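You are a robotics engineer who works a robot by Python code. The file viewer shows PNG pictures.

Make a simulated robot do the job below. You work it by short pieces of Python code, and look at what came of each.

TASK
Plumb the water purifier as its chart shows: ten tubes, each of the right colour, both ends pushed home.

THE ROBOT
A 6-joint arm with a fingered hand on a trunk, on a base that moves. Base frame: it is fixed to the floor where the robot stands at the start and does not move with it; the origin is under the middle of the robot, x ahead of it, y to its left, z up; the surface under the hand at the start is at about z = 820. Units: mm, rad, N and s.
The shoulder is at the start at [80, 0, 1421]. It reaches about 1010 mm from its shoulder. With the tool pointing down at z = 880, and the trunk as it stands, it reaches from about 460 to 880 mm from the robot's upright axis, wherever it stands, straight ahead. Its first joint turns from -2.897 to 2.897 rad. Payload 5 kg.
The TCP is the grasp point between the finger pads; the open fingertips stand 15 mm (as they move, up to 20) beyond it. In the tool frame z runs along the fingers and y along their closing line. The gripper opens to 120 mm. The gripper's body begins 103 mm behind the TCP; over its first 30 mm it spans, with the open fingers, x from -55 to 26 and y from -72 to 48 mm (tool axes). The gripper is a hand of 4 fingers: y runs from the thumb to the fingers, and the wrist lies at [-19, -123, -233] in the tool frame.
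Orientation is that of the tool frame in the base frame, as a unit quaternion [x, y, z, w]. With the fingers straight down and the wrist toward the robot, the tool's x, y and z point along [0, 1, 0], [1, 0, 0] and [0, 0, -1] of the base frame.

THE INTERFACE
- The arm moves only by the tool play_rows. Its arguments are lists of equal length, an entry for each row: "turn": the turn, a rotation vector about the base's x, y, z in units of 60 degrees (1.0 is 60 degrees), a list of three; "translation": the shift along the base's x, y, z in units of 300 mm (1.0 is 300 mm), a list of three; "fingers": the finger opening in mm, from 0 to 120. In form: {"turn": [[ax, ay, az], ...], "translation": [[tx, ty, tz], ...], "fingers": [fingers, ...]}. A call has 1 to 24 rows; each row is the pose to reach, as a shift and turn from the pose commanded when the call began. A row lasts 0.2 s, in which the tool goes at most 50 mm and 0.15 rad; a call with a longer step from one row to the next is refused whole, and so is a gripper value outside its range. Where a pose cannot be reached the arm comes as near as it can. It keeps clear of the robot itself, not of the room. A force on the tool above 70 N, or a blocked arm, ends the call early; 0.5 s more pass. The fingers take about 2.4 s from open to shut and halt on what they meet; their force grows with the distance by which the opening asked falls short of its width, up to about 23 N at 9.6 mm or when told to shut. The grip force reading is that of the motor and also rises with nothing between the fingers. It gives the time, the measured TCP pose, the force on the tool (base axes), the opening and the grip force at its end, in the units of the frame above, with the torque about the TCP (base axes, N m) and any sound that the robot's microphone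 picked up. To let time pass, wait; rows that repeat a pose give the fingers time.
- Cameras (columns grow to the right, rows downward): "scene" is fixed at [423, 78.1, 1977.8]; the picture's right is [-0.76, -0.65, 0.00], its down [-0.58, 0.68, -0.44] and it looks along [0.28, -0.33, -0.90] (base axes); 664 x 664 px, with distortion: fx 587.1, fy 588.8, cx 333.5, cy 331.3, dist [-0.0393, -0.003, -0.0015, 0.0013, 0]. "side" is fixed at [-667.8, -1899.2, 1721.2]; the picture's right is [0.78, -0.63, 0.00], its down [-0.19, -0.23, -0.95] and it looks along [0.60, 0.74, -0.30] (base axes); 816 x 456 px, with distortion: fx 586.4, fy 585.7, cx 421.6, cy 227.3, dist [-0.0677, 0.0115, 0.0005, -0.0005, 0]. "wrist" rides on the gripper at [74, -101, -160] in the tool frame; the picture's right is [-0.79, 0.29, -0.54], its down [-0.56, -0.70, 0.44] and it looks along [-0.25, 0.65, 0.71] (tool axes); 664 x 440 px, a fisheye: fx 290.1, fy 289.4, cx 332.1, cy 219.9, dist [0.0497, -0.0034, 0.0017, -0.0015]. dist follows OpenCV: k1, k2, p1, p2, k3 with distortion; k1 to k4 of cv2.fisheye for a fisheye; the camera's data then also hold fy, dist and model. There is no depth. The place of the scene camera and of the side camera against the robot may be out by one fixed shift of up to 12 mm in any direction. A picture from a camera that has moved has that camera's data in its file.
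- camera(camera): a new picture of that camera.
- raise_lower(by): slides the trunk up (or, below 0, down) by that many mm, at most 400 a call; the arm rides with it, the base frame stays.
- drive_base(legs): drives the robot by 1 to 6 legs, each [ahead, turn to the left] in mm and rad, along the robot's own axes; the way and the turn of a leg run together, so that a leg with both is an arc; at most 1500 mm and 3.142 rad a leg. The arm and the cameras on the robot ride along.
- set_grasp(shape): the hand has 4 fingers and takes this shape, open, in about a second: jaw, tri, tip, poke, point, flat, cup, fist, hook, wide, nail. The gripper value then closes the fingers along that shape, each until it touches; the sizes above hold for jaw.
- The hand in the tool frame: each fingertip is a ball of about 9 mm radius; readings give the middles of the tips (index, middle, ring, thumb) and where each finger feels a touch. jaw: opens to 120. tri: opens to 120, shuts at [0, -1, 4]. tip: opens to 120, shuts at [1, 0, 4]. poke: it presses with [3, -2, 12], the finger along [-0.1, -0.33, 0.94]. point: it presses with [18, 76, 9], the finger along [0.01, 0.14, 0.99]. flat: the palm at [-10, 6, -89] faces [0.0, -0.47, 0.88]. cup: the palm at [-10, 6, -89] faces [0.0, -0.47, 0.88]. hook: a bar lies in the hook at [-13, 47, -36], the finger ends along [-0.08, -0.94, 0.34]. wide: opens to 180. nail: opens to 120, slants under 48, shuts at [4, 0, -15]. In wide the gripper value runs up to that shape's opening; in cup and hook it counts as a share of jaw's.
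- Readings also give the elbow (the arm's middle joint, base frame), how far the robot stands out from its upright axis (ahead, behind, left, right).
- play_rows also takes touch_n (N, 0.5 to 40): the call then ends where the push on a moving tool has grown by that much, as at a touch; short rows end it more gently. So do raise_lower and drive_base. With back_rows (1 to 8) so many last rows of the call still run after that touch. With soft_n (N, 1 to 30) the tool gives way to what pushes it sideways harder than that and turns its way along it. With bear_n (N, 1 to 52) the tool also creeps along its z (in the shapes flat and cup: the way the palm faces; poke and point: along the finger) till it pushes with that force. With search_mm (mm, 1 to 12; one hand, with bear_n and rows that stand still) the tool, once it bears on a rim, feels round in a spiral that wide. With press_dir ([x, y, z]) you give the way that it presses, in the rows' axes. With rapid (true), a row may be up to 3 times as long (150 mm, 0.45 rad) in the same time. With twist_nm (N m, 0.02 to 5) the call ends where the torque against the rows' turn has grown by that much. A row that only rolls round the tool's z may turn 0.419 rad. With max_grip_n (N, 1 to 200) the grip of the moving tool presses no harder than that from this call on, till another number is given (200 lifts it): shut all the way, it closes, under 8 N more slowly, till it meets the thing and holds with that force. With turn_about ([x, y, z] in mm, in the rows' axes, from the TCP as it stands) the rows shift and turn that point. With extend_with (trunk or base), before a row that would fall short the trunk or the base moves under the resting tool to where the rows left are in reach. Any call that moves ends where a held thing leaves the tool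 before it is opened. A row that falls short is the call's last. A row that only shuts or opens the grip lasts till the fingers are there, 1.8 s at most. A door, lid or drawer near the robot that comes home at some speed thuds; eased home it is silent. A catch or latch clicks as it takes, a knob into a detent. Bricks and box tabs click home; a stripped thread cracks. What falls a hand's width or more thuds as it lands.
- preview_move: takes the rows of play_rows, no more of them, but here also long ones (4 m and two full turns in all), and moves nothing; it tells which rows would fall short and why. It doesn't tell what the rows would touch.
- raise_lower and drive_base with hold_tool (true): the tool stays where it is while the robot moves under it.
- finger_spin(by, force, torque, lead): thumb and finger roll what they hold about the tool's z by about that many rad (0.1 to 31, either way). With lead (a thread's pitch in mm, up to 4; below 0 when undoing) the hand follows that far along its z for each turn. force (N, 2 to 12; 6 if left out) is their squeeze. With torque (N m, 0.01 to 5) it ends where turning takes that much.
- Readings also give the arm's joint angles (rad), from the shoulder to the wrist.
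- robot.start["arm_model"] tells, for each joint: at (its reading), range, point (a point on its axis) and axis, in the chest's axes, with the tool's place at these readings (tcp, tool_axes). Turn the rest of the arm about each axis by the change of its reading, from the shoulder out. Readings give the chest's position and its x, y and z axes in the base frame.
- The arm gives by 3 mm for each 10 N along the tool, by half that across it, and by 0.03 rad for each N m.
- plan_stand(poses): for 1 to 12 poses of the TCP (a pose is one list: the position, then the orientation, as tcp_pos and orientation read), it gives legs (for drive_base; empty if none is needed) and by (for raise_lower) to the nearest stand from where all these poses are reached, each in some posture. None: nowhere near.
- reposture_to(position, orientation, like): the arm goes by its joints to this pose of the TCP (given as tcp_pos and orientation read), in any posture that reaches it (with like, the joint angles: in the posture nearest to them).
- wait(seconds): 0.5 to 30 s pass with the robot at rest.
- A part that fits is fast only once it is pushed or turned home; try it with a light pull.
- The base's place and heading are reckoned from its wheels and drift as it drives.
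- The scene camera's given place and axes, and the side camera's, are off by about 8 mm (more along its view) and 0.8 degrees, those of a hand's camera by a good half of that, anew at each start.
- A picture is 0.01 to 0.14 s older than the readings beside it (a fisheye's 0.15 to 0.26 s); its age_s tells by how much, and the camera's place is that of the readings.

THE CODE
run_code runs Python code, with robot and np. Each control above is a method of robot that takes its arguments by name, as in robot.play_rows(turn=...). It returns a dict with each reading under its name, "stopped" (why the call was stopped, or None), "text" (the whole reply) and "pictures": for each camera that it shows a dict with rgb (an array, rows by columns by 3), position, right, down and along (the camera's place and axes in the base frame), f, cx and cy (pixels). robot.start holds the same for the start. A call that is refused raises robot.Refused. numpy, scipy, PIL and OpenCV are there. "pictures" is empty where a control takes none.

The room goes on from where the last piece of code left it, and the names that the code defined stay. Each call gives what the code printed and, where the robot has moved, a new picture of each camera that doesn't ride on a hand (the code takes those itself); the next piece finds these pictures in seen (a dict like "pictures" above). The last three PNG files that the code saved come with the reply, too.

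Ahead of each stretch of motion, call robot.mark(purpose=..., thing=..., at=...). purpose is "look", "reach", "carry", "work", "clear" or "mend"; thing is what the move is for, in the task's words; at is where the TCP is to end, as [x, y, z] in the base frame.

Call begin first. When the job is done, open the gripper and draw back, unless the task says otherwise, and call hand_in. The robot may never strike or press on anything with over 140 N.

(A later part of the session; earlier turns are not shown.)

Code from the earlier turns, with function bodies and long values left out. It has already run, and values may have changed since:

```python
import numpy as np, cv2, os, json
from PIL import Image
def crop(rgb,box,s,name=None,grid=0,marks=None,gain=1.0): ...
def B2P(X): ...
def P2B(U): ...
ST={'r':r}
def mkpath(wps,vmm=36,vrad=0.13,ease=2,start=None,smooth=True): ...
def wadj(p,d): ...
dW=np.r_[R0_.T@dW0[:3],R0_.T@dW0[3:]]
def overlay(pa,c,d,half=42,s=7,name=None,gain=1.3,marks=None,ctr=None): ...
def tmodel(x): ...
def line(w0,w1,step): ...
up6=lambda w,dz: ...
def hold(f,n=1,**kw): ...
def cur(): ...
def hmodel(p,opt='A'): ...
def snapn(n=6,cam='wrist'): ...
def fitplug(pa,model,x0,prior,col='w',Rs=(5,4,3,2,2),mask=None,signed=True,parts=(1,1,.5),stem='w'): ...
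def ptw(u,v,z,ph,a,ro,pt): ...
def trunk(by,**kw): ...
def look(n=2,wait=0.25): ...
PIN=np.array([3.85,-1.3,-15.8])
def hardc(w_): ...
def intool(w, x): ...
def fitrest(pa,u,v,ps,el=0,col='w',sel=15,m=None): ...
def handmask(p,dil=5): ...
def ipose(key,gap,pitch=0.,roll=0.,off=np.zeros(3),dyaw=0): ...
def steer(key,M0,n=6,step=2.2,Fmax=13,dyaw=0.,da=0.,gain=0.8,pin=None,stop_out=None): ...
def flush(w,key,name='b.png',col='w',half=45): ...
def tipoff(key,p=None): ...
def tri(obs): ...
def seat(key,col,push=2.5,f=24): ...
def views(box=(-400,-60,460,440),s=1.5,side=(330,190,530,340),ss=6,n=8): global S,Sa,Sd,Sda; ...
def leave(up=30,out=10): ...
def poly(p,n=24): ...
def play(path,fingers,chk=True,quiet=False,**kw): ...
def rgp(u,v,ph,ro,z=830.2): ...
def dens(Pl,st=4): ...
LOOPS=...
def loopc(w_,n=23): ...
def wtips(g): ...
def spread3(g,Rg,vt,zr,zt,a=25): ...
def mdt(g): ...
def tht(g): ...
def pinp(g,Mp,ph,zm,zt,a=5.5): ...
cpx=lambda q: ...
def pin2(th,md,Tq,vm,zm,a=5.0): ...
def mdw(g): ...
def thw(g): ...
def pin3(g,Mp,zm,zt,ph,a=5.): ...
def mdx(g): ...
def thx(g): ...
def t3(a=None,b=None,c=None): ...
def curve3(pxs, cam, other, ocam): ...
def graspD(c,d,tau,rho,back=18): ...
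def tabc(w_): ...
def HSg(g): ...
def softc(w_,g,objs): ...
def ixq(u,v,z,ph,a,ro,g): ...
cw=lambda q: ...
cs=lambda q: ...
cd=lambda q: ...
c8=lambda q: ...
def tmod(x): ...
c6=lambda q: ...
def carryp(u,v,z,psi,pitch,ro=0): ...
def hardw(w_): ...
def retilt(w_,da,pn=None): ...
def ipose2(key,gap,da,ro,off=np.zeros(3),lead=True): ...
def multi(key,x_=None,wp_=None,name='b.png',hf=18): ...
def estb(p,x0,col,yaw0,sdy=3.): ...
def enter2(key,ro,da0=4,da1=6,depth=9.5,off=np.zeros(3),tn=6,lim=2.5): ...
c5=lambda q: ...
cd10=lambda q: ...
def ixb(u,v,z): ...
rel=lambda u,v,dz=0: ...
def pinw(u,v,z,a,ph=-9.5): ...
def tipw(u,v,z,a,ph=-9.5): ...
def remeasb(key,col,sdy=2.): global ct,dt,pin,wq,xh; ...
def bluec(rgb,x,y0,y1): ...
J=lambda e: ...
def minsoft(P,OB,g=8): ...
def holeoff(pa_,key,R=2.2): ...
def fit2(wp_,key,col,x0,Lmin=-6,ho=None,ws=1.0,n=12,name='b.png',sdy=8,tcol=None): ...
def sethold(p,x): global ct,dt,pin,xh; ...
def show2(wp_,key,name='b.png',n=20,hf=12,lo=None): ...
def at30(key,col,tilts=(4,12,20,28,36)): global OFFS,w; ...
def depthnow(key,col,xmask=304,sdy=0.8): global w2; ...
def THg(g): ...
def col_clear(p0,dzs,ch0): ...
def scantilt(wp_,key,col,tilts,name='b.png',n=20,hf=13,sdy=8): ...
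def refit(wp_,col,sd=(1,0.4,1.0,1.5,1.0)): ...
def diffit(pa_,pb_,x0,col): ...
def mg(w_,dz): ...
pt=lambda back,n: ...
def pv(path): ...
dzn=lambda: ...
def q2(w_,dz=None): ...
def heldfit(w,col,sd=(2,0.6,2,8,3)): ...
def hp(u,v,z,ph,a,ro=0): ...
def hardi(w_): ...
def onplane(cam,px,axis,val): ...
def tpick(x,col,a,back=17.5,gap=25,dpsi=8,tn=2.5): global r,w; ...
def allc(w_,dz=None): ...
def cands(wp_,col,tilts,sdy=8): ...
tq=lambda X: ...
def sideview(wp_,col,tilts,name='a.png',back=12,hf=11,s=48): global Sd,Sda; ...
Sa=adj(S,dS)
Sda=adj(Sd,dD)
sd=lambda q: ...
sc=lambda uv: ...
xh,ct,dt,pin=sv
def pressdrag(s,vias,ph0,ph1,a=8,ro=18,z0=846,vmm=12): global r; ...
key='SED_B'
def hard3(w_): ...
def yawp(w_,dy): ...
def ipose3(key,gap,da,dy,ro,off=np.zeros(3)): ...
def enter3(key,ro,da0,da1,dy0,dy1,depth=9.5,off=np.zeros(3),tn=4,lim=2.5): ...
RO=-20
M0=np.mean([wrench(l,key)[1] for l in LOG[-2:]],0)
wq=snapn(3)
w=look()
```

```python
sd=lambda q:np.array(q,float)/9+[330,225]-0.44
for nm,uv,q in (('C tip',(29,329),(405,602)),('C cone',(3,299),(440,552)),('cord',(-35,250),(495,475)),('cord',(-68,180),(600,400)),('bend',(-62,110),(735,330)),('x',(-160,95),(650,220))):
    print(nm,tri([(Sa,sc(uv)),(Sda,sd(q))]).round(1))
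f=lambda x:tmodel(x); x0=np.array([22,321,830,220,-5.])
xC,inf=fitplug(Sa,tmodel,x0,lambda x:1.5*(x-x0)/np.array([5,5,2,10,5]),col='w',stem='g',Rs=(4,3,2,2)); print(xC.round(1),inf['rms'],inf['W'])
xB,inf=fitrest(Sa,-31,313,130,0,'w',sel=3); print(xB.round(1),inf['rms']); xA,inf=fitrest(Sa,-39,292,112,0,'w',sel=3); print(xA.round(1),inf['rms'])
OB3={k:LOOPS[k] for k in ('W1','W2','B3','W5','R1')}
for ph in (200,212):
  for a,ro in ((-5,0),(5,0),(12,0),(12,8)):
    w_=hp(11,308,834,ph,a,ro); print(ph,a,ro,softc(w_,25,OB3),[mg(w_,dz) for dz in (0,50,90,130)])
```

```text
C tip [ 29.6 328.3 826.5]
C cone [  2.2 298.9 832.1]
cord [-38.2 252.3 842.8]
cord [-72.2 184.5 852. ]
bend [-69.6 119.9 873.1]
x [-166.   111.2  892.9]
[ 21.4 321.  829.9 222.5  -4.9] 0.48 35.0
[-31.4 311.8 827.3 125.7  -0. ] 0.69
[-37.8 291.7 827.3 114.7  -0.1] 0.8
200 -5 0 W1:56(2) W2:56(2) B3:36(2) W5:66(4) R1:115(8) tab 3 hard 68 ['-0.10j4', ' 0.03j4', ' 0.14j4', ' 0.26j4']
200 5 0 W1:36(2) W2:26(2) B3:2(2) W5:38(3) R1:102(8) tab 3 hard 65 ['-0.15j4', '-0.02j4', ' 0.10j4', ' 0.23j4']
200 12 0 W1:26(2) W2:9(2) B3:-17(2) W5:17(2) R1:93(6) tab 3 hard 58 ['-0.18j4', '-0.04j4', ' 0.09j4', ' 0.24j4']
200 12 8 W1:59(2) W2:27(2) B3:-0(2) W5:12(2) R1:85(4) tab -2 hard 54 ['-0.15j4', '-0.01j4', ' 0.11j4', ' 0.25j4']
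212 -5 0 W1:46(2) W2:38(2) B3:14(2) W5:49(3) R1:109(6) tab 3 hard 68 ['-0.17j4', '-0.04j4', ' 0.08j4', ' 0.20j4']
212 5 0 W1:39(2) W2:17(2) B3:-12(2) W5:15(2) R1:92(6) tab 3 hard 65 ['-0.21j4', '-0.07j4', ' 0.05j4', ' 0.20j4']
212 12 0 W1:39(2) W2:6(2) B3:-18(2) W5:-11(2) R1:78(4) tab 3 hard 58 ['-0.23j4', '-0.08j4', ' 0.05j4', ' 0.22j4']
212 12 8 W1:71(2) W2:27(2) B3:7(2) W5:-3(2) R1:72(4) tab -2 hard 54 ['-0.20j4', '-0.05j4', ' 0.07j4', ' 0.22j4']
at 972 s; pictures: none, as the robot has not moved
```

```python
Xc=dens(np.array([[-228,0,910],[-228,35,908],[-205,85,900],[-166,111,893],[-100,112,880],[-72,115,874],[-70,140,864],[-72,185,852],[-38,252,843],[2,299,832],[29,328,827.]]))
OB4={'R1':LOOPS['R1'],'R2':LOOPS['R2'],'X':Xc}
c0=cur(); l1=leave(17,8)+[2,0,0,3,7,0]; M=np.array([-165,275,935,85,12,0.])
P1=mkpath([l1,[-215,85,935,8,35,-16],[-205,190,945,42,24,-5],M],vmm=36,vrad=0.14); print(len(P1),pv(P1)[:120])
for w_ in P1: print(w_.round(0),softc(w_,23,OB4),hard3(w_),mg(w_,dzn()))
print([(mg(M,dz),round(q2(M,dz),2)) for dz in (-110,0,130)])
xg=xC.copy(); g=ptw(*B2P(P2B(xC[:3])-17.5*tmodel(xC)[1])[:2],831,213,-2,0,PIN); H=up6(g,30)
P2=mkpath([[-70,325,915,140,3,0],[-5,322,885,190,-3,0],H],vmm=36,vrad=0.145,start=M)
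for w_ in P2: print(w_.round(0),softc(w_,25,{**OB3,'X':Xc}),mg(w_,130),round(q2(w_,130),2))
print(softc(g,25,OB3))
```

```text
15 every row is in reach
fingertips at the last pose, as now bent (base frame): [[538.0, -46.0, 952.0], [509.0, -64.0, 991.
[-222.    8.  904.   -7.   28.  -19.] R1:101(11) R2:17(13) X:7(24) tab 74 hard 13 front 36(9) wall 22 bar 13 other 56  0.20j4
[-223.   22.  913.   -5.   31.  -18.] R1:89(11) R2:21(14) X:10(24) tab 82 hard 12 front 55(0) wall 29 bar 12 other 90  0.22j4
[-220.   53.  925.    2.   34.  -17.] R1:68(10) R2:30(14) X:23(24) tab 95 hard 12 front 91(9) wall 52 bar 12 other 146  0.26j4
[-216.   85.  933.    9.   34.  -15.] R1:48(15) R2:43(14) X:39(24) tab 104 hard 20 front 122(9) wall 82 bar 20 other 179  0.30j4
[-213.  112.  937.   17.   32.  -13.] R1:34(15) R2:57(14) X:49(23) tab 110 hard 38 front 146(9) wall 112 bar 38 other 201  0.32j4
[-210.  136.  940.   25.   30.  -11.] R1:27(15) R2:64(16) X:58(16) tab 115 hard 62 front 165(9) wall 141 bar 62 other 219  0.32j4
[-207.  158.  941.   32.   27.   -9.] R1:23(15) R2:70(16) X:64(16) tab 118 hard 88 front 178(9) wall 169 bar 88 other 232  0.32j4
[-202.  177.  942.   40.   25.   -7.] R1:22(15) R2:74(16) X:70(16) tab 120 hard 104 front 188(9) wall 184 bar 104 other 243  0.31j4
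[-197.  195.  941.   47.   23.   -5.] R1:23(15) R2:79(16) X:77(16) tab 121 hard 118 front 197(9) wall 199 bar 118 other 253  0.28j2
[-191.  212.  941.   55.   21.   -4.] R1:27(15) R2:83(16) X:85(16) tab 122 hard 132 front 206(9) wall 214 bar 132 other 262  0.22j2
[-185.  229.  940.   62.   18.   -3.] R1:32(15) R2:88(16) X:94(16) tab 122 hard 147 front 215(9) wall 228 bar 147 other 271  0.17j2
[-179.  245.  938.   70.   16.   -2.] R1:39(15) R2:92(16) X:103(16) tab 122 hard 161 front 224(9) wall 243 bar 161 other 280  0.14j2
[-172.  260.  937.   77.   14.   -1.] R1:47(15) R2:96(16) X:113(16) tab 121 hard 175 front 234(9) wall 257 bar 175 other 290  0.11j2
[-167.  270.  936.   83.   13.   -0.] R1:53(15) R2:99(16) X:120(15) tab 120 hard 176 front 241(9) wall 266 bar 184 other 297  0.10j2
[-165.  275.  935.   85.   12.    0.] R1:56(15) R2:101(16) X:123(15) tab 120 hard 176 front 244(9) wall 271 bar 189 other 300  0.09j2
[(' 0.09j2', np.float64(0.04)), (' 0.29j2', np.float64(-0.15)), (' 0.61j2', np.float64(-0.23))]
[-160.  277.  934.   88.   12.    0.] W1:259(11) W2:201(11) B3:203(11) W5:138(11) R1:57(15) X:123(20) tab 119 hard 175  0.61j2 -0.23
[-151.  282.  932.   93.   11.    0.] W1:253(11) W2:197(11) B3:199(11) W5:132(11) R1:58(15) X:120(20) tab 117 hard 174  0.62j2 -0.23
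[-138.  289.  929.  101.    9.    0.] W1:246(11) W2:193(11) B3:194(11) W5:126(11) R1:61(15) X:117(20) tab 114 hard 172  0.63j2 -0.22
[-124.  295.  926.  109.    8.    0.] W1:241(11) W2:190(11) B3:191(11) W5:120(11) R1:62(11) X:113(20) tab 111 hard 170  0.65j2 -0.21
[-111.  302.  923.  117.    7.    0.] W1:236(11) W2:188(11) B3:188(8) W5:116(11) R1:63(11) X:111(20) tab 108 hard 168  0.67j2 -0.19
[-98. 307. 920. 125.   6.   0.] W1:227(6) W2:188(11) B3:180(6) W5:113(11) R1:65(11) X:108(20) tab 105 hard 166  0.66j4 -0.16
[-85. 312. 916. 133.   4.   0.] W1:216(6) W2:188(11) B3:171(6) W5:112(11) R1:68(11) X:105(20) tab 101 hard 163  0.57j4 -0.13
[-73. 317. 913. 141.   3.   0.] W1:207(6) W2:187(6) B3:163(6) W5:111(11) R1:72(11) X:99(24) tab 98 hard 161  0.49j4 -0.1
[-60. 320. 909. 149.   2.   0.] W1:197(4) W2:181(2) B3:154(4) W5:108(8) R1:77(11) X:92(14) tab 94 hard 158  0.41j4 -0.07
[-49. 323. 905. 157.   1.   0.] W1:184(4) W2:167(2) B3:141(2) W5:105(8) R1:81(11) X:85(14) tab 90 hard 154  0.34j4 -0.03
[-38. 324. 900. 165.   0.   0.] W1:171(2) W2:152(2) B3:126(2) W5:102(8) R1:86(11) X:77(14) tab 85 hard 151  0.27j4 0.01
[-28. 323. 895. 173.  -1.   0.] W1:153(2) W2:135(2) B3:109(2) W5:95(6) R1:89(11) X:70(14) tab 80 hard 145  0.21j4 0.06
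[-19. 321. 888. 181.  -2.   0.] W1:135(2) W2:116(2) B3:90(2) W5:87(6) R1:93(11) X:62(24) tab 73 hard 138  0.17j4 0.1
[-11. 318. 880. 189.  -2.   0.] W1:116(2) W2:96(2) B3:70(2) W5:79(6) R1:96(11) X:52(24) tab 65 hard 130  0.13j4 0.15
[ -4. 315. 870. 197.  -2.   0.] W1:96(2) W2:75(2) B3:49(2) W5:71(6) R1:100(11) X:42(24) tab 55 hard 120  0.10j4 0.2
[  2. 311. 858. 205.  -2.   0.] W1:77(2) W2:53(2) B3:27(2) W5:57(4) R1:103(8) X:32(24) tab 43 hard 109  0.09j4 0.26
[  5. 307. 850. 210.  -2.   0.] W1:64(2) W2:39(2) B3:12(2) W5:47(4) R1:101(8) X:26(24) tab 35 hard 100  0.10j4 0.3
[  6. 305. 845. 213.  -2.   0.] W1:59(2) W2:32(2) B3:5(2) W5:42(4) R1:99(6) X:23(24) tab 30 hard 96  0.10j4 0.32
W1:43(2) W2:31(2) B3:5(2) W5:37(2) R1:103(6) tab 0 hard 66
at 972 s; pictures: scene, side
```

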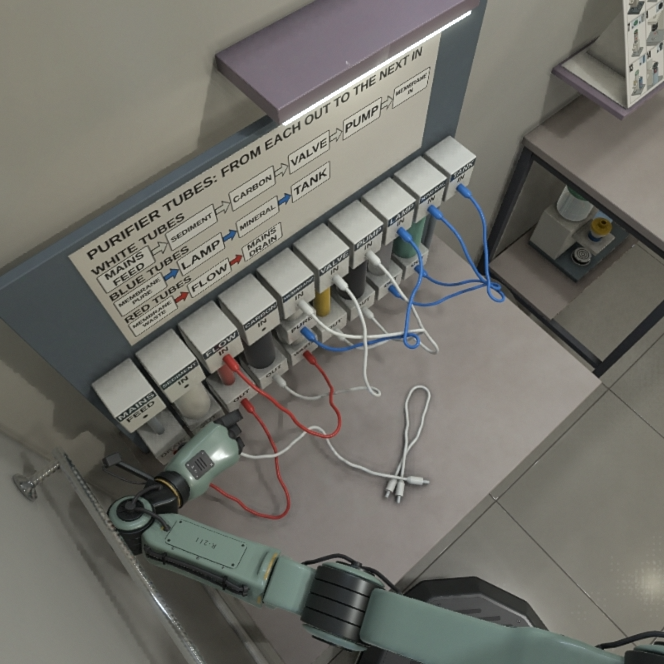

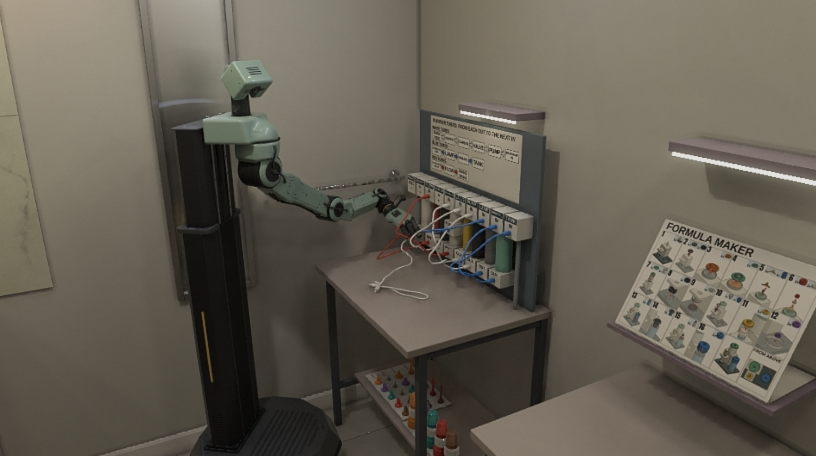

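```python
M=np.array([-168,266,935,84,9,0.]); l1=leave(16,9)+[1,0,0,2,8,-0.5]
P1=mkpath([l1,[-215,88,932,8,36,-16.5],[-205,188,945,42,23,-5],M],vmm=36,vrad=0.14); t_=pv(P1); print(t_[:30],min(hardc(x_) for x_ in P1),minsoft(P1,OB4,23)); assert t_.startswith('every')
robot.mark(purpose='clear',thing='white tube at SEDIMENT OUT',at=P2B(M[:3]).tolist())
r=play(P1,24)
g=ptw(*B2P(P2B(xC[:3])-17.5*tmodel(xC)[1])[:2],831,213,-3,0,PIN); H=up6(g,30)
robot.mark(purpose='reach',thing='white tube, second plug',at=P2B(g[:3]).tolist())
r=trunk(241,hold_tool=True); print(dzn()); ST['cmd']=None
P2=mkpath([[-70,325,912,140,2,0],[-5,324,880,190,-4,0],H],vmm=36,vrad=0.145); t_=pv(P2); print(len(P2),t_[:150]); assert t_.startswith('every')
r=play(P2,25)
w=look(3); ST['cmd']=w['true'].copy()
x,inf=fitplug(w['cam'],tmodel,xC,lambda x:1.5*(x-xC)/np.array([4,4,0.7,4,3]),col='w',stem='g',mask=handmask(w,3),Rs=(6,5,4,3,2,2)); print(x.round(1),inf['rms'],inf['W'],intool(w,x))
overlay(w['cam'],*tmodel(x),name='a.png',gain=1.2,half=80,s=5)
Sd=snapn(8,'side'); Image.fromarray(crop(Sd['rgb'],(340,200,480,320),7,gain=1.4)).save('c.png')
```

```text
every row is in reach
fingerti 14.439583145483525 7
rows 15 ik True margin (0.12, 2, 14) hard (14.4, 2, 'bar', 0) fingers (6.0, 14, 'front', 0) dq 0.34 q_end [-0.03  0.07  2.45 -0.05 -1.86  0.3 ]
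t976.1 at [-166.4  266.3  936.    83.9    9.5   -0.1] F [-0.  -0.2  0. ] gap 23.7 grip 0.1 tips [3.9, 21.3, -15.1] [3.0, -21.6, -16.2] {'stops so far': '1, the hardest at 90 N'}
t980.2 at [-166.4  265.4  935.    83.9    9.5   -0.1] F [-0.7 -0.4 -0.8] gap 23.7 grip 0.0 tips [3.9, 21.3, -15.1] [3.0, -21.6, -16.2] {'stops so far': '1, the hardest at 90 N'}
130.2000000000001
18 every row is in reach
fingertips at the last pose, as now bent (base frame): [[451.0, -189.0, 861.0], [474.0, -207.0, 903.0], [494.0, -201.0, 913.0], 
rows 18 ik True margin (0.11, 4, 16) hard (95.5, 9, 'table', 17) fingers (31.7, 16, 'table', 17) dq 0.26 q_end [ 0.51  0.31  1.08  0.42 -1.9  -2.51]
t984.1 at [  5.9 305.3 846.8 213.3  -3.1  -0.2] F [-0.1 -0.9 -0.5] gap 24.2 grip 0.0 tips [3.9, 21.3, -15.1] [3.0, -21.6, -16.2] {'stops so far': '1, the hardest at 90 N'}
true [  5.  308.5 844.9 213.6  -3.   -0.2] cmd [  5.9 304.9 845.4 213.   -3.    0. ] holes 0
[ 23.7 321.4 830.1 224.8  -6.5] 0.63 78.0 [ 20.8  -3.2  28.2   3.7 -11.2]
at 984 s; pictures: scene, side, a.png, c.png
```

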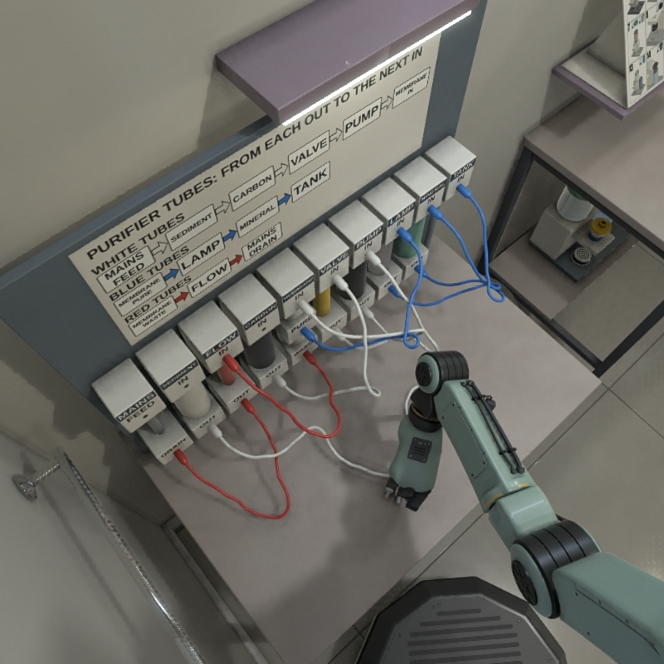

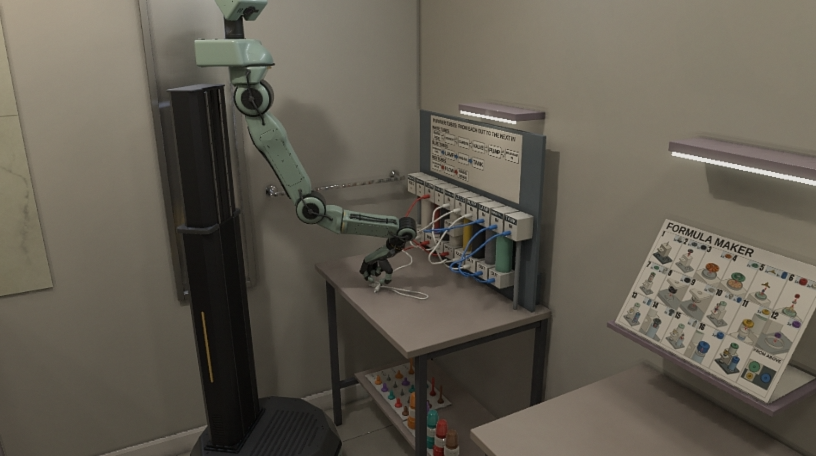

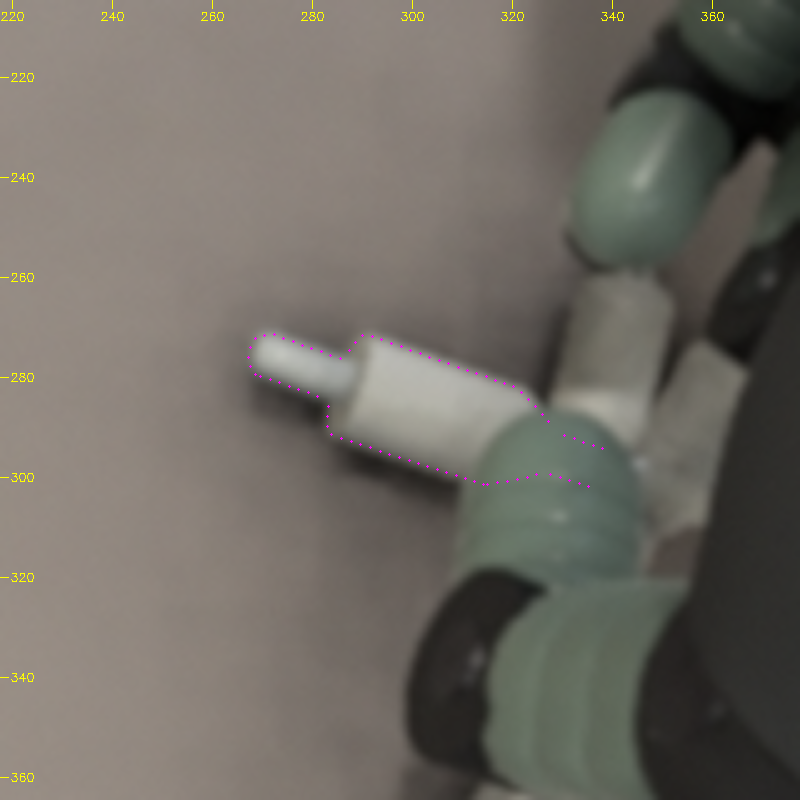

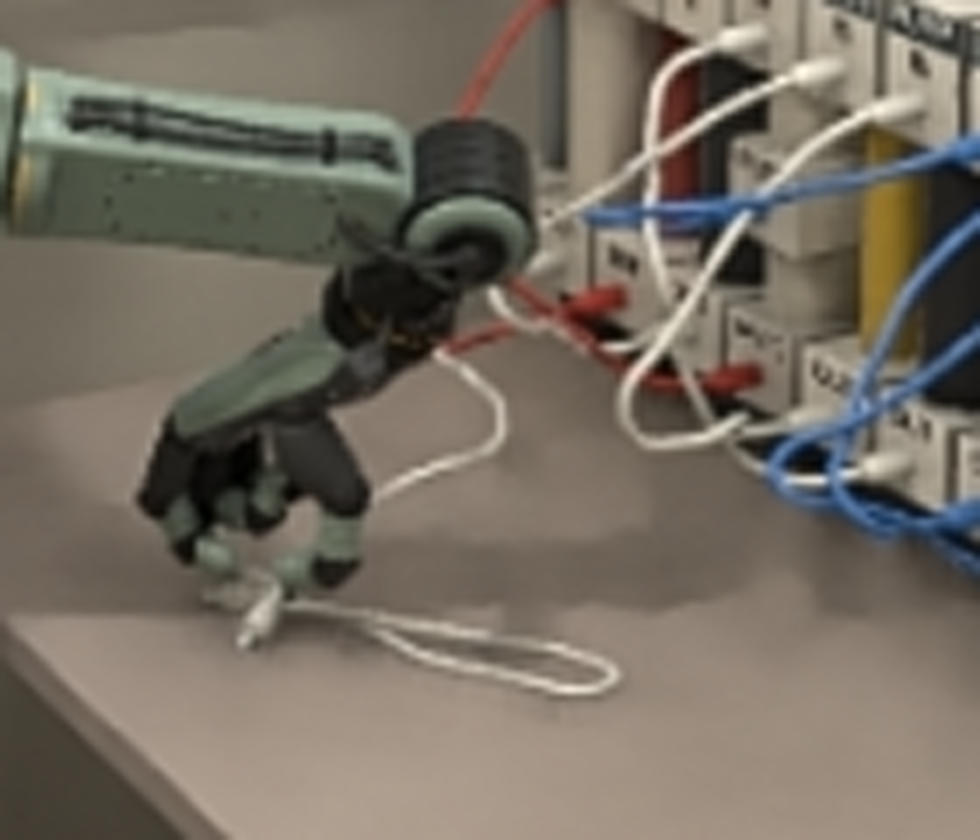

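```python
dxy=np.r_[x[:2]-xC[:2],0]; cB,dB=tmodel(xB); 
Bp=np.array([B2P(cB+t*dB) for t in np.arange(-26,1,2.)])+dxy; Bcord=dens(np.array([[-8,295,827],[20,274,826],[50,250,829],[80,222,828.]]))+dxy
c,d=tmodel(x)
for ph,a,bk in ((214,2,17),(217,2,17),(217,2,15.5),(220,2,16.5)):
    U=B2P(c-bk*d); g=ptw(U[0],U[1],831,ph,a,0,PIN); print(ph,a,bk,softc(g,24,{'Bp(-4)':Bp,'Bc':Bcord}),softc(g,8,{'Bp(-4)':Bp,'Bc':Bcord}),softc(g,24,{k:OB3[k] for k in ('B3','W2','W5')}),mg(g,dzn()),pv([up6(g,10),g])[:22])
```

```text
214 2 17 Bp(-4):7(16) Bc:6(14) tab 0 hard 64 Bp(-4):7(16) Bc:6(14) tab 0 hard 64 B3:-6(2) W2:22(2) W5:22(2) tab 0 hard 64  0.20j4 every row is in reach

217 2 17 Bp(-4):9(16) Bc:4(14) tab 0 hard 64 Bp(-4):9(16) Bc:4(14) tab 0 hard 64 B3:-8(2) W2:21(2) W5:16(2) tab 0 hard 64  0.19j4 every row is in reach

217 2 15.5 Bp(-4):10(16) Bc:6(14) tab 0 hard 64 Bp(-4):10(16) Bc:6(14) tab 0 hard 64 B3:-7(2) W2:21(2) W5:17(2) tab 0 hard 64  0.19j4 every row is in reach

220 2 16.5 Bp(-4):11(16) Bc:3(14) tab 0 hard 64 Bp(-4):11(23) Bc:3(14) tab 0 hard 64 B3:-9(2) W2:20(2) W5:11(2) tab 0 hard 64  0.19j4 every row is in reach
at 984 s; pictures: scene, side
```

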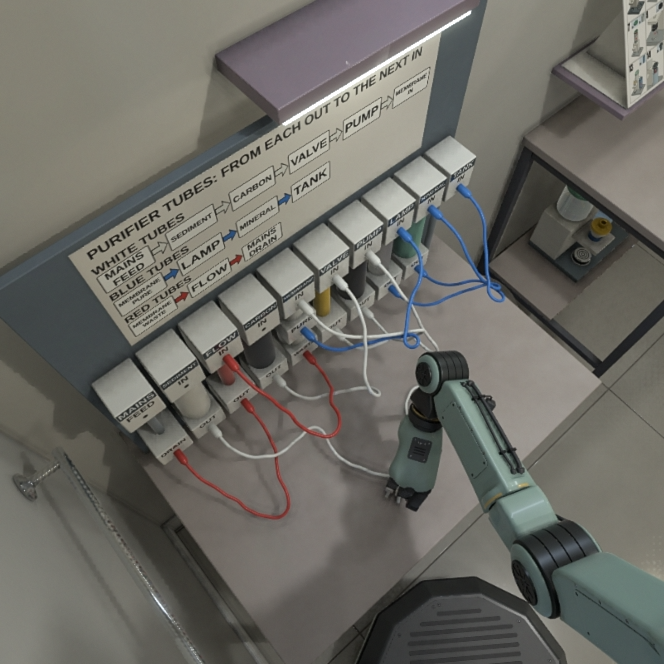

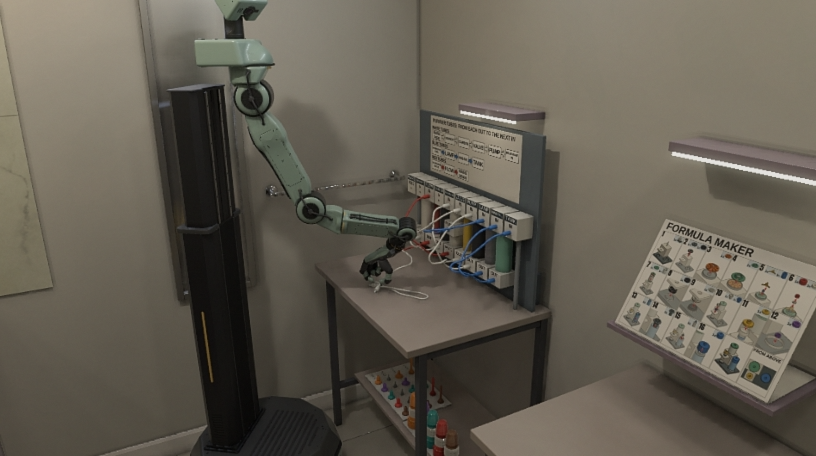

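```python
U=B2P(c-17*d); g=ptw(U[0],U[1],832,216,3,0,PIN)
robot.mark(purpose='reach',thing='white tube, second plug',at=P2B(g[:3]).tolist())
r=play(mkpath([up6(g,12)],vmm=10,ease=1),24,chk=False)
r=play(line(cur(),g,4),24,touch_n=2.5,chk=False)
assert B2P(r['tcp_pos'])[2]<820
r=hold(0,1,max_grip_n=200)
w=look(3); print(intool(w,x))
x0=np.array([17,0,0,9,-6.]); xn,inf=fitplug(wadj(w,dW),hmodel(w),x0,lambda x:1.5*(x-x0)/np.array([3,0.6,2,3,2]),col='g',stem='g',mask=handmask(w,3),Rs=(5,4,3,2,2),parts=(.7,1,0)); print(xn.round(1),inf['rms'],inf['W'])
sethold(w,xn); overlay(wadj(w,dW),*hmodel(w)(xn),name='a.png',half=60,s=5,gain=1.3); ST['cmd']=w['true'].copy()
```

```text
t985.0 at [  8.6 306.8 827.9 215.7   2.9   0.2] F [0.1 0.1 0.6] gap 24.2 grip 0.0 tips [3.9, 21.3, -15.1] [3.0, -21.6, -16.2] {'stops so far': '1, the hardest at 90 N'}
t986.0 at [  8.8 304.  817.6 215.6   2.9   0.2] F [-1.1 -0.5  0.1] gap 24.2 grip 0.0 tips [3.9, 21.3, -15.1] [3.0, -21.6, -16.2] {'stops so far': '1, the hardest at 90 N'}
t987.5 at [  8.7 306.1 817.4 215.6   2.9   0.2] F [-0.1 -0.3 -0.3] mean [-0.1 -0.1  0. ] gap 7.4 grip 22.5 tips [5.1, 11.5, -14.7] [3.6, -16.2, -17.4] touch [[4.2, 4.9, -12.9], None, None, [3.9, -9.9, -14.0]] {'stops so far': '1, the hardest at 90 N'}
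true [  7.8 307.4 817.3 215.8   2.9   0.2] cmd [  8.9 307.8 816.  216.    3.    0. ] holes 0
[18.2 -0.6  1.1  9.6 -9. ]
[15.9 -0.2  0.3 10.9 -7.4] 1.11 33.0
at 988 s; pictures: scene, side, a.png
```

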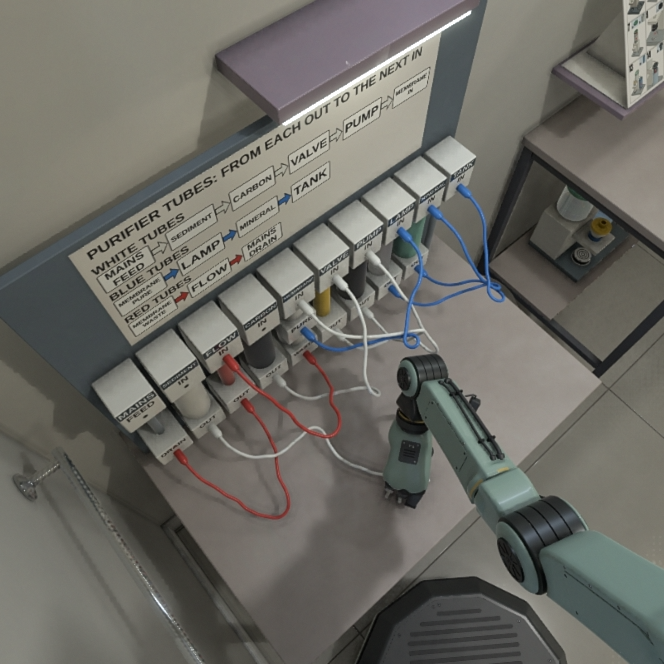

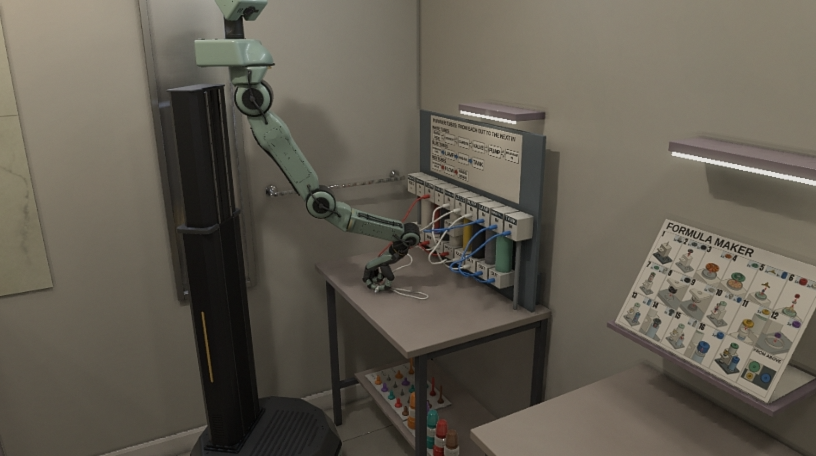

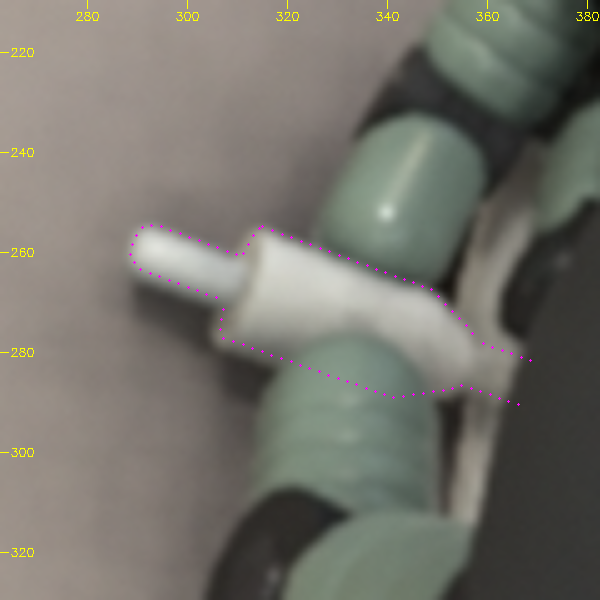

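```python
xx=xh.copy(); xx[3]=10; xx[4]=-5; xx[2]=2; xx[0]=16.3; sethold(w,xx); key='CARB_T'; c0=cur()
A=ipose(key,28,11,0); print(A.round(1))
wps=[up6(c0,35)+[-8,6,0,-3,-3,0],hp(-80,345,895,170,6),hp(-195,350,950,125,16),hp(-215,275,1050,78,24),hp(-165,185,1145,28,26),hp(-92,95,1135,2,24),A]
P=mkpath(wps,vmm=30,vrad=0.13); print(len(P),pv(P)[:150])
OB5={k:LOOPS[k] for k in ('R1','W5','W2','B3')}
for w_ in P[::2]: print(w_.round(0),softc(w_,7,OB5),mg(w_,dzn()),round(q2(w_),2),allc(w_),round(np.linalg.norm(w_[:3]-[-228,22,910])))
for ro in (0,8,-8):
    w_=ipose(key,-15,0,ro); print(ro,softc(w_,5,OB5),mg(w_,dzn()),allc(w_))
```

```text
[ -71.5   48.7 1089.6   -5.1   21.     1. ]
34 would fall short: row 19 (row 19: joint 5 at its end (1 is at the shoulder); short by 27.0 mm and 3.77 rad; another posture of the arm reaches the las
[  5. 309. 826. 215.   2.   0.] R1:93(6) W5:23(2) W2:24(2) B3:-5(2) tab 12 hard 75  0.15j4 0.36 (75, 21, 0) 379
[-18. 320. 855. 203.   2.   0.] R1:94(8) W5:55(4) W2:56(2) B3:30(2) tab 40 hard 104  0.10j4 0.24 (99, 22, 0) 368
[-46. 330. 867. 189.   3.   0.] R1:91(8) W5:78(4) W2:92(2) B3:65(2) tab 52 hard 115  0.14j4 0.14 (99, 22, 0) 360
[-75. 338. 878. 174.   6.   0.] R1:92(11) W5:102(4) W2:127(2) B3:101(2) tab 63 hard 125  0.22j4 0.05 (99, 22, 0) 352
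[-108.  343.  892.  160.    8.    0.] R1:92(11) W5:129(4) W2:164(2) B3:138(2) tab 77 hard 136  0.33j4 -0.03 (99, 22, 0) 343
[-143.  346.  908.  146.   11.    0.] R1:95(11) W5:155(6) W2:203(2) B3:178(2) tab 93 hard 150  0.45j4 -0.11 (99, 22, 0) 335
[-173.  343.  928.  132.   14.    0.] R1:100(11) W5:179(6) W2:240(2) B3:216(2) tab 113 hard 167  0.58j4 -0.18 (99, 22, 0) 326
[-194.  332.  952.  117.   17.    0.] R1:103(11) W5:190(11) W2:247(11) B3:250(2) tab 137 hard 188  0.58j2 -0.23 (99, 22, 0) 315
[-206.  314.  981.  103.   20.    0.] R1:104(20) W5:190(11) W2:237(11) B3:247(11) tab 165 hard 207  0.50j2 -0.25 (99, 22, 0) 301
[-210.  290. 1011.   89.   22.    0.] R1:99(20) W5:190(11) W2:226(11) B3:242(11) tab 195 hard 189  0.42j2 -0.24 (99, 22, 0) 287
[-207.  265. 1040.   74.   24.    0.] R1:101(15) W5:193(20) W2:217(11) B3:238(20) tab 224 hard 182  0.37j2 -0.21 (99, 22, 0) 277
[-198.  240. 1069.   60.   25.    0.] R1:97(15) W5:190(20) W2:199(15) B3:225(15) tab 252 hard 185  0.35j2 -0.14 (99, 22, 0) 271
[-183.  212. 1096.   45.   25.    0.] R1:92(16) W5:188(20) W2:175(15) B3:211(15) tab 279 hard 196  0.36j2 -0.04 (99, 22, 0) 270
[-162.  181. 1116.   31.   25.    0.] R1:89(16) W5:178(15) W2:152(15) B3:198(15) tab 300 hard 187  0.36j4 0.08 (99, 22, 0) 269
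[-132.  141. 1124.   16.   25.    0.] R1:80(23) W5:152(15) W2:119(15) B3:168(16) tab 308 hard 158  0.26j4 0.22 (99, 22, 0) 263
[ -97.   95. 1114.    4.   24.    0.] R1:46(14) W5:115(15) W2:71(16) B3:128(16) tab 298 hard 115  0.23j4 0.36 (93, 26, 1) 253
[ -75.   56. 1095.   -4.   21.    1.] R1:20(14) W5:84(15) W2:31(16) B3:95(16) tab 279 hard 74  0.24j4 0.48 (56, 24, 1) 242
0 R1:22(14) W5:83(15) W2:20(15) B3:95(16) tab 280 hard 12  0.21j4 (4, 24, 1)
8 R1:24(14) W5:77(15) W2:11(15) B3:89(16) tab 276 hard 12  0.19j4 (4, 24, 1)
-8 R1:22(14) W5:90(15) W2:24(16) B3:100(16) tab 275 hard 12  0.23j4 (4, 24, 1)
at 988 s; pictures: scene, side
```

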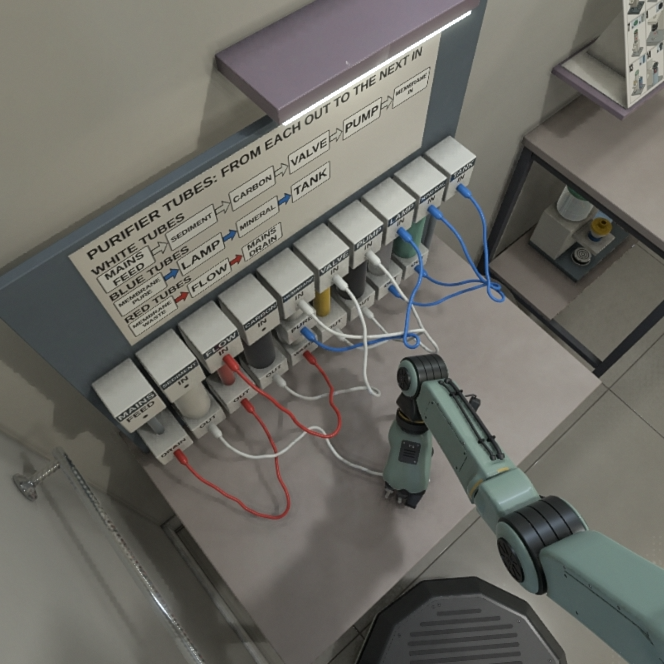

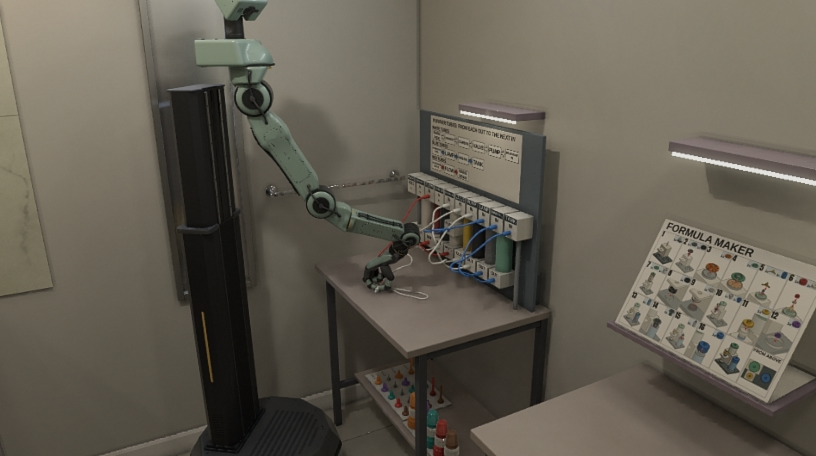

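```python
wps=[up6(c0,35)+[-8,6,0,-3,-3,0],hp(-80,345,895,170,6),hp(-195,350,950,125,15),hp(-208,275,1050,80,22)]
P=mkpath(wps,vmm=30,vrad=0.135); t_=pv(P); print(len(P),t_[:100]); assert t_.startswith('every') and len(P)<=24
robot.mark(purpose='carry',thing='white tube, second plug',at=P2B(A[:3]).tolist())
r=play(P,0)
w=look(3); xn=heldfit(w,'g'); overlay(wadj(w,dW),*hmodel(w)(xn),name='a.png',half=60,s=5,gain=1.1)
views((-400,-60,260,440),s=2,side=(320,190,460,315),ss=7,n=8)
```

```text
21 every row is in reach
fingertips at the last pose, as now bent (base frame): [[538.0, -3.0, 1050.0],
rows 21 ik True margin (0.1, 4, 2) hard (75.0, 11, 'table', 0) fingers (12.7, 16, 'table', 0) dq 0.19 q_end [-0.05 -0.21  2.18  0.07 -1.24  0.5 ]
t992.1 at [-209.7  271.6 1033.7   79.7   22.1    0.1] F [-0.6  0.4 -0.2] gap 7.0 grip 22.7 tips [8.1, 10.9, -15.8] [3.4, -16.4, -17.8] touch [[3.6, 4.8, -11.8], None, None, [5.2, -8.9, -14.1]] {'stops so far': '1, the hardest at 90 N'}
true [-209.3  272.4 1033.5   79.8   22.1   -0. ] cmd [-210.1  273.3 1033.9   80.    22.     0. ] holes 3
held [16.1 -0.2  3.1 10.3 -6.2] 0.62 50.0 gap 7.0 grip 22.7
at 993 s; pictures: scene, side, a.png, b.png, c.png
```

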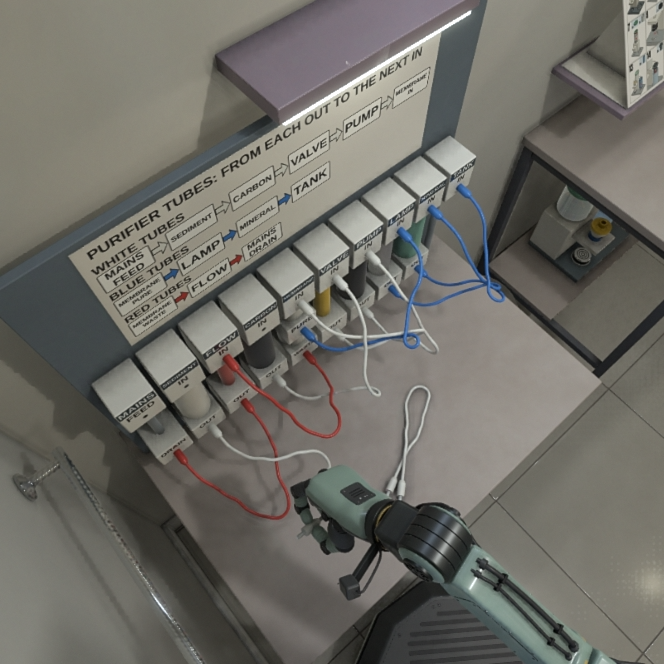

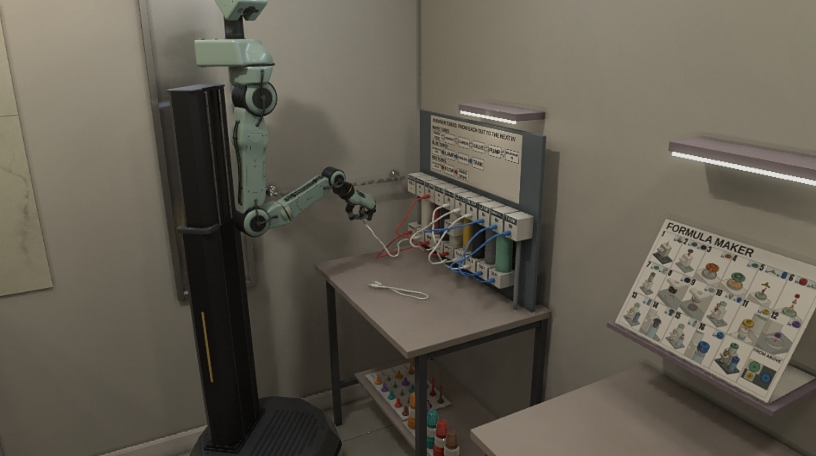

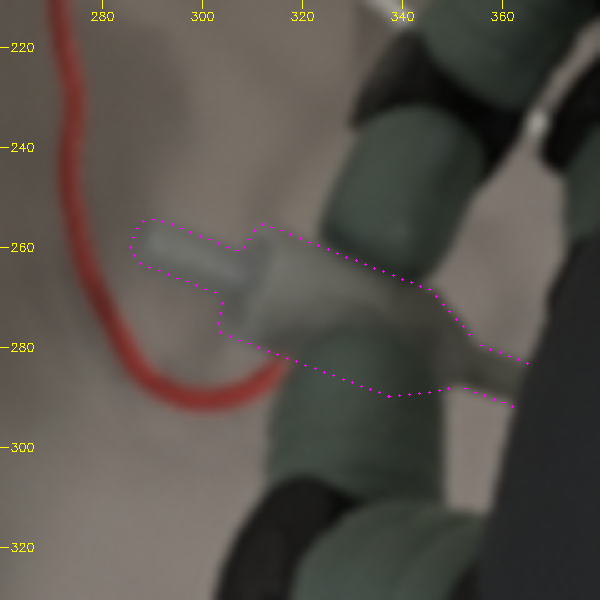

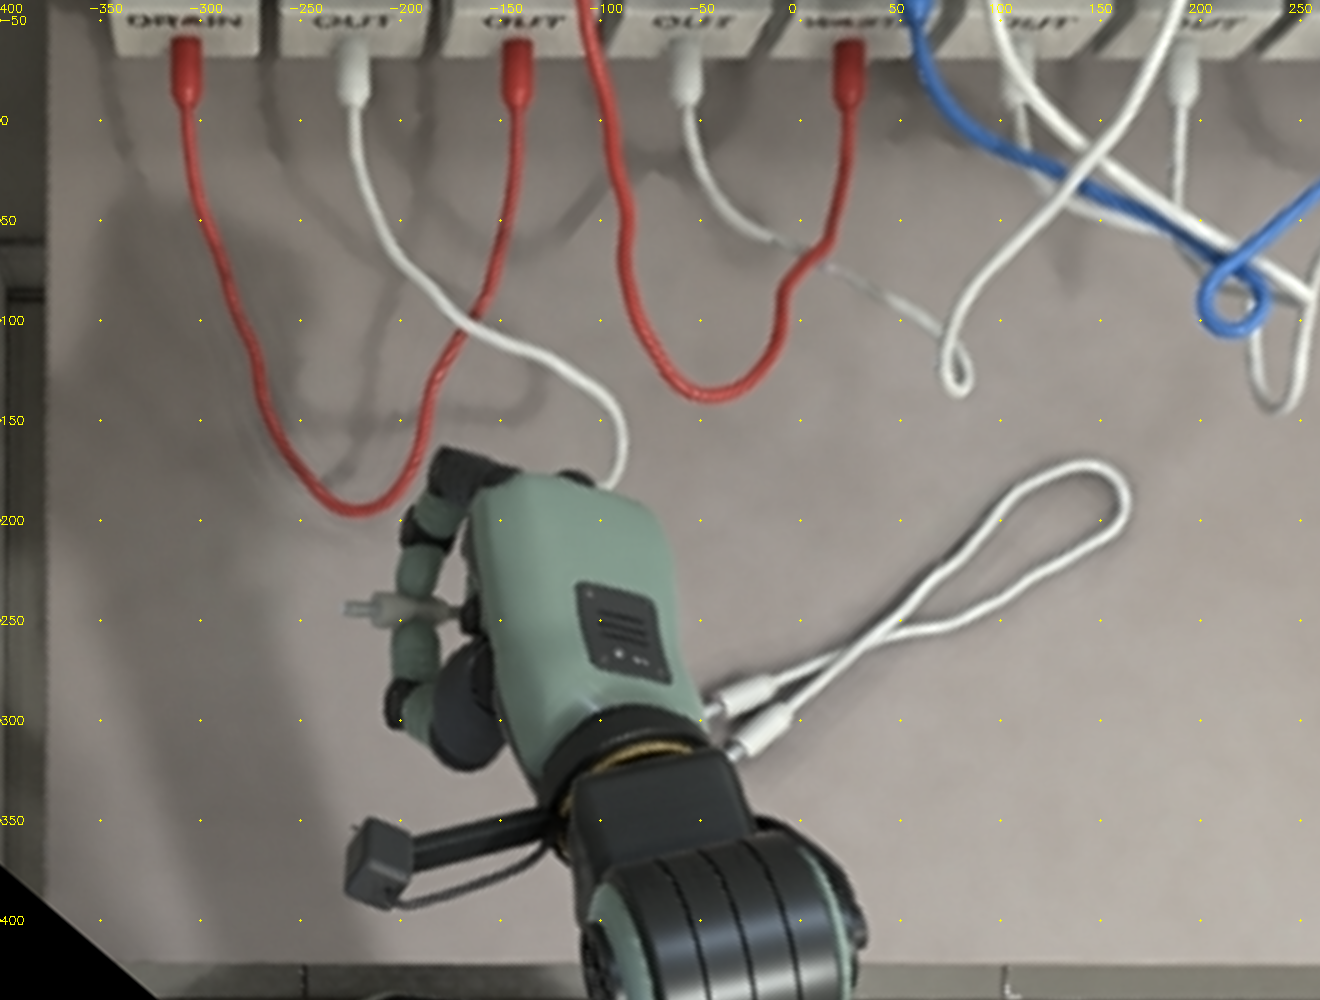

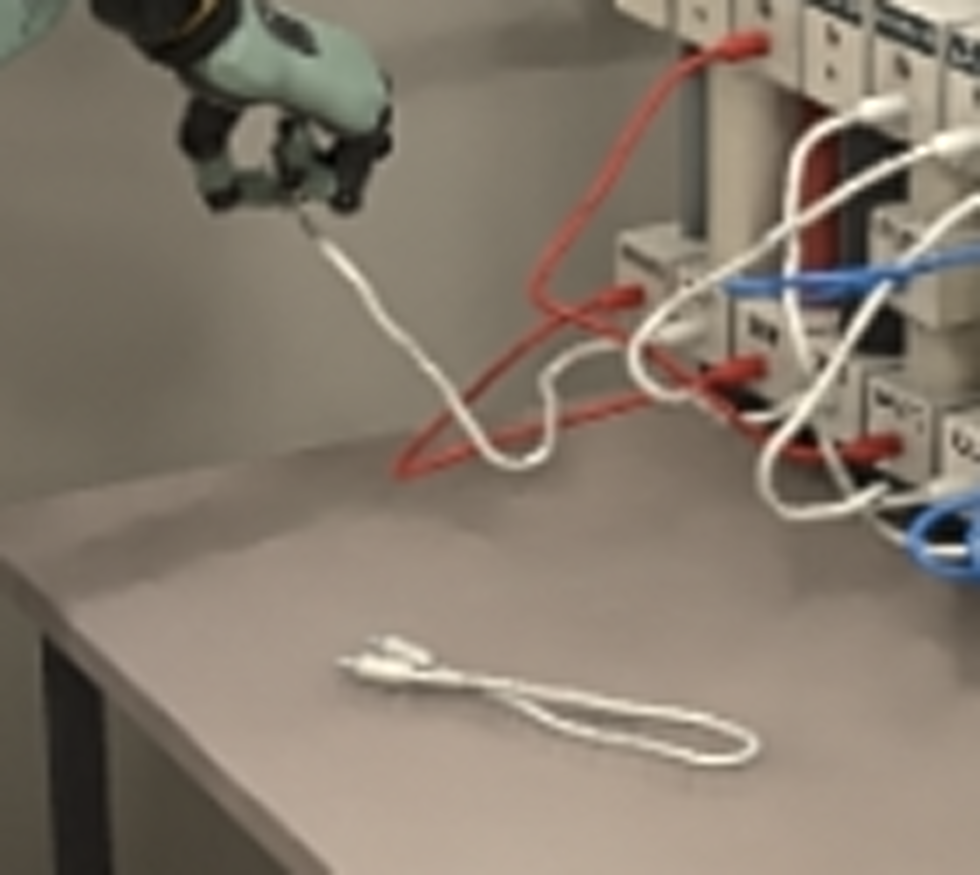

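```python
sethold(w,xn); ST['cmd']=w['true'].copy(); RO=0; A=ipose(key,28,11,RO)
P=mkpath([hp(-175,195,1140,32,26),hp(-95,100,1135,3,24),A],vmm=28,vrad=0.13); t_=pv(P); print(len(P),t_[:40],minsoft(P,OB5,7)); assert t_.startswith('every')
robot.mark(purpose='carry',thing='white tube, second plug',at=P2B(A[:3]).tolist())
r=play(P,0)
at30(key,'g',tilts=(2,10,18))
```

```text
15 every row is in reach
fingertips at the  20
rows 15 ik True margin (0.23, 4, 12) hard (67.3, 9, 'front', 14) fingers (47.3, 14, 'front', 14) dq 0.15 q_end [-0.09  0.51  1.43 -0.72 -1.77  1.82]
t996.4 at [ -70.2   49.8 1090.9   -6.5   21.2    1.4] F [-0.5 -0.2 -0.1] gap 6.9 grip 22.6 tips [8.1, 10.9, -15.8] [5.5, -14.6, -17.8] touch [[5.5, 4.9, -12.3], None, None, [5.1, -9.2, -13.8]] {'stops so far': '1, the hardest at 90 N'}
true [ -71.3   51.4 1091.6   -6.3   21.     1.3] cmd [ -71.1   49.8 1089.5   -6.2   21.2    1.2] holes 1
held [15.5 -0.3  2.8 -0.  -8.6] yaws [np.float64(-8.6), np.float64(-8.7), np.float64(-8.6)] 0.78 28.0 tl 5.8 gap 6.9 grip 22.6
(array([-0.5, 30.3,  7.7]), np.float64(-2.4), np.float64(20.5)) ['CARB_T']
hole off [ 0.05 -0.15]
at 996 s; pictures: scene, side, a.png, b.png
```

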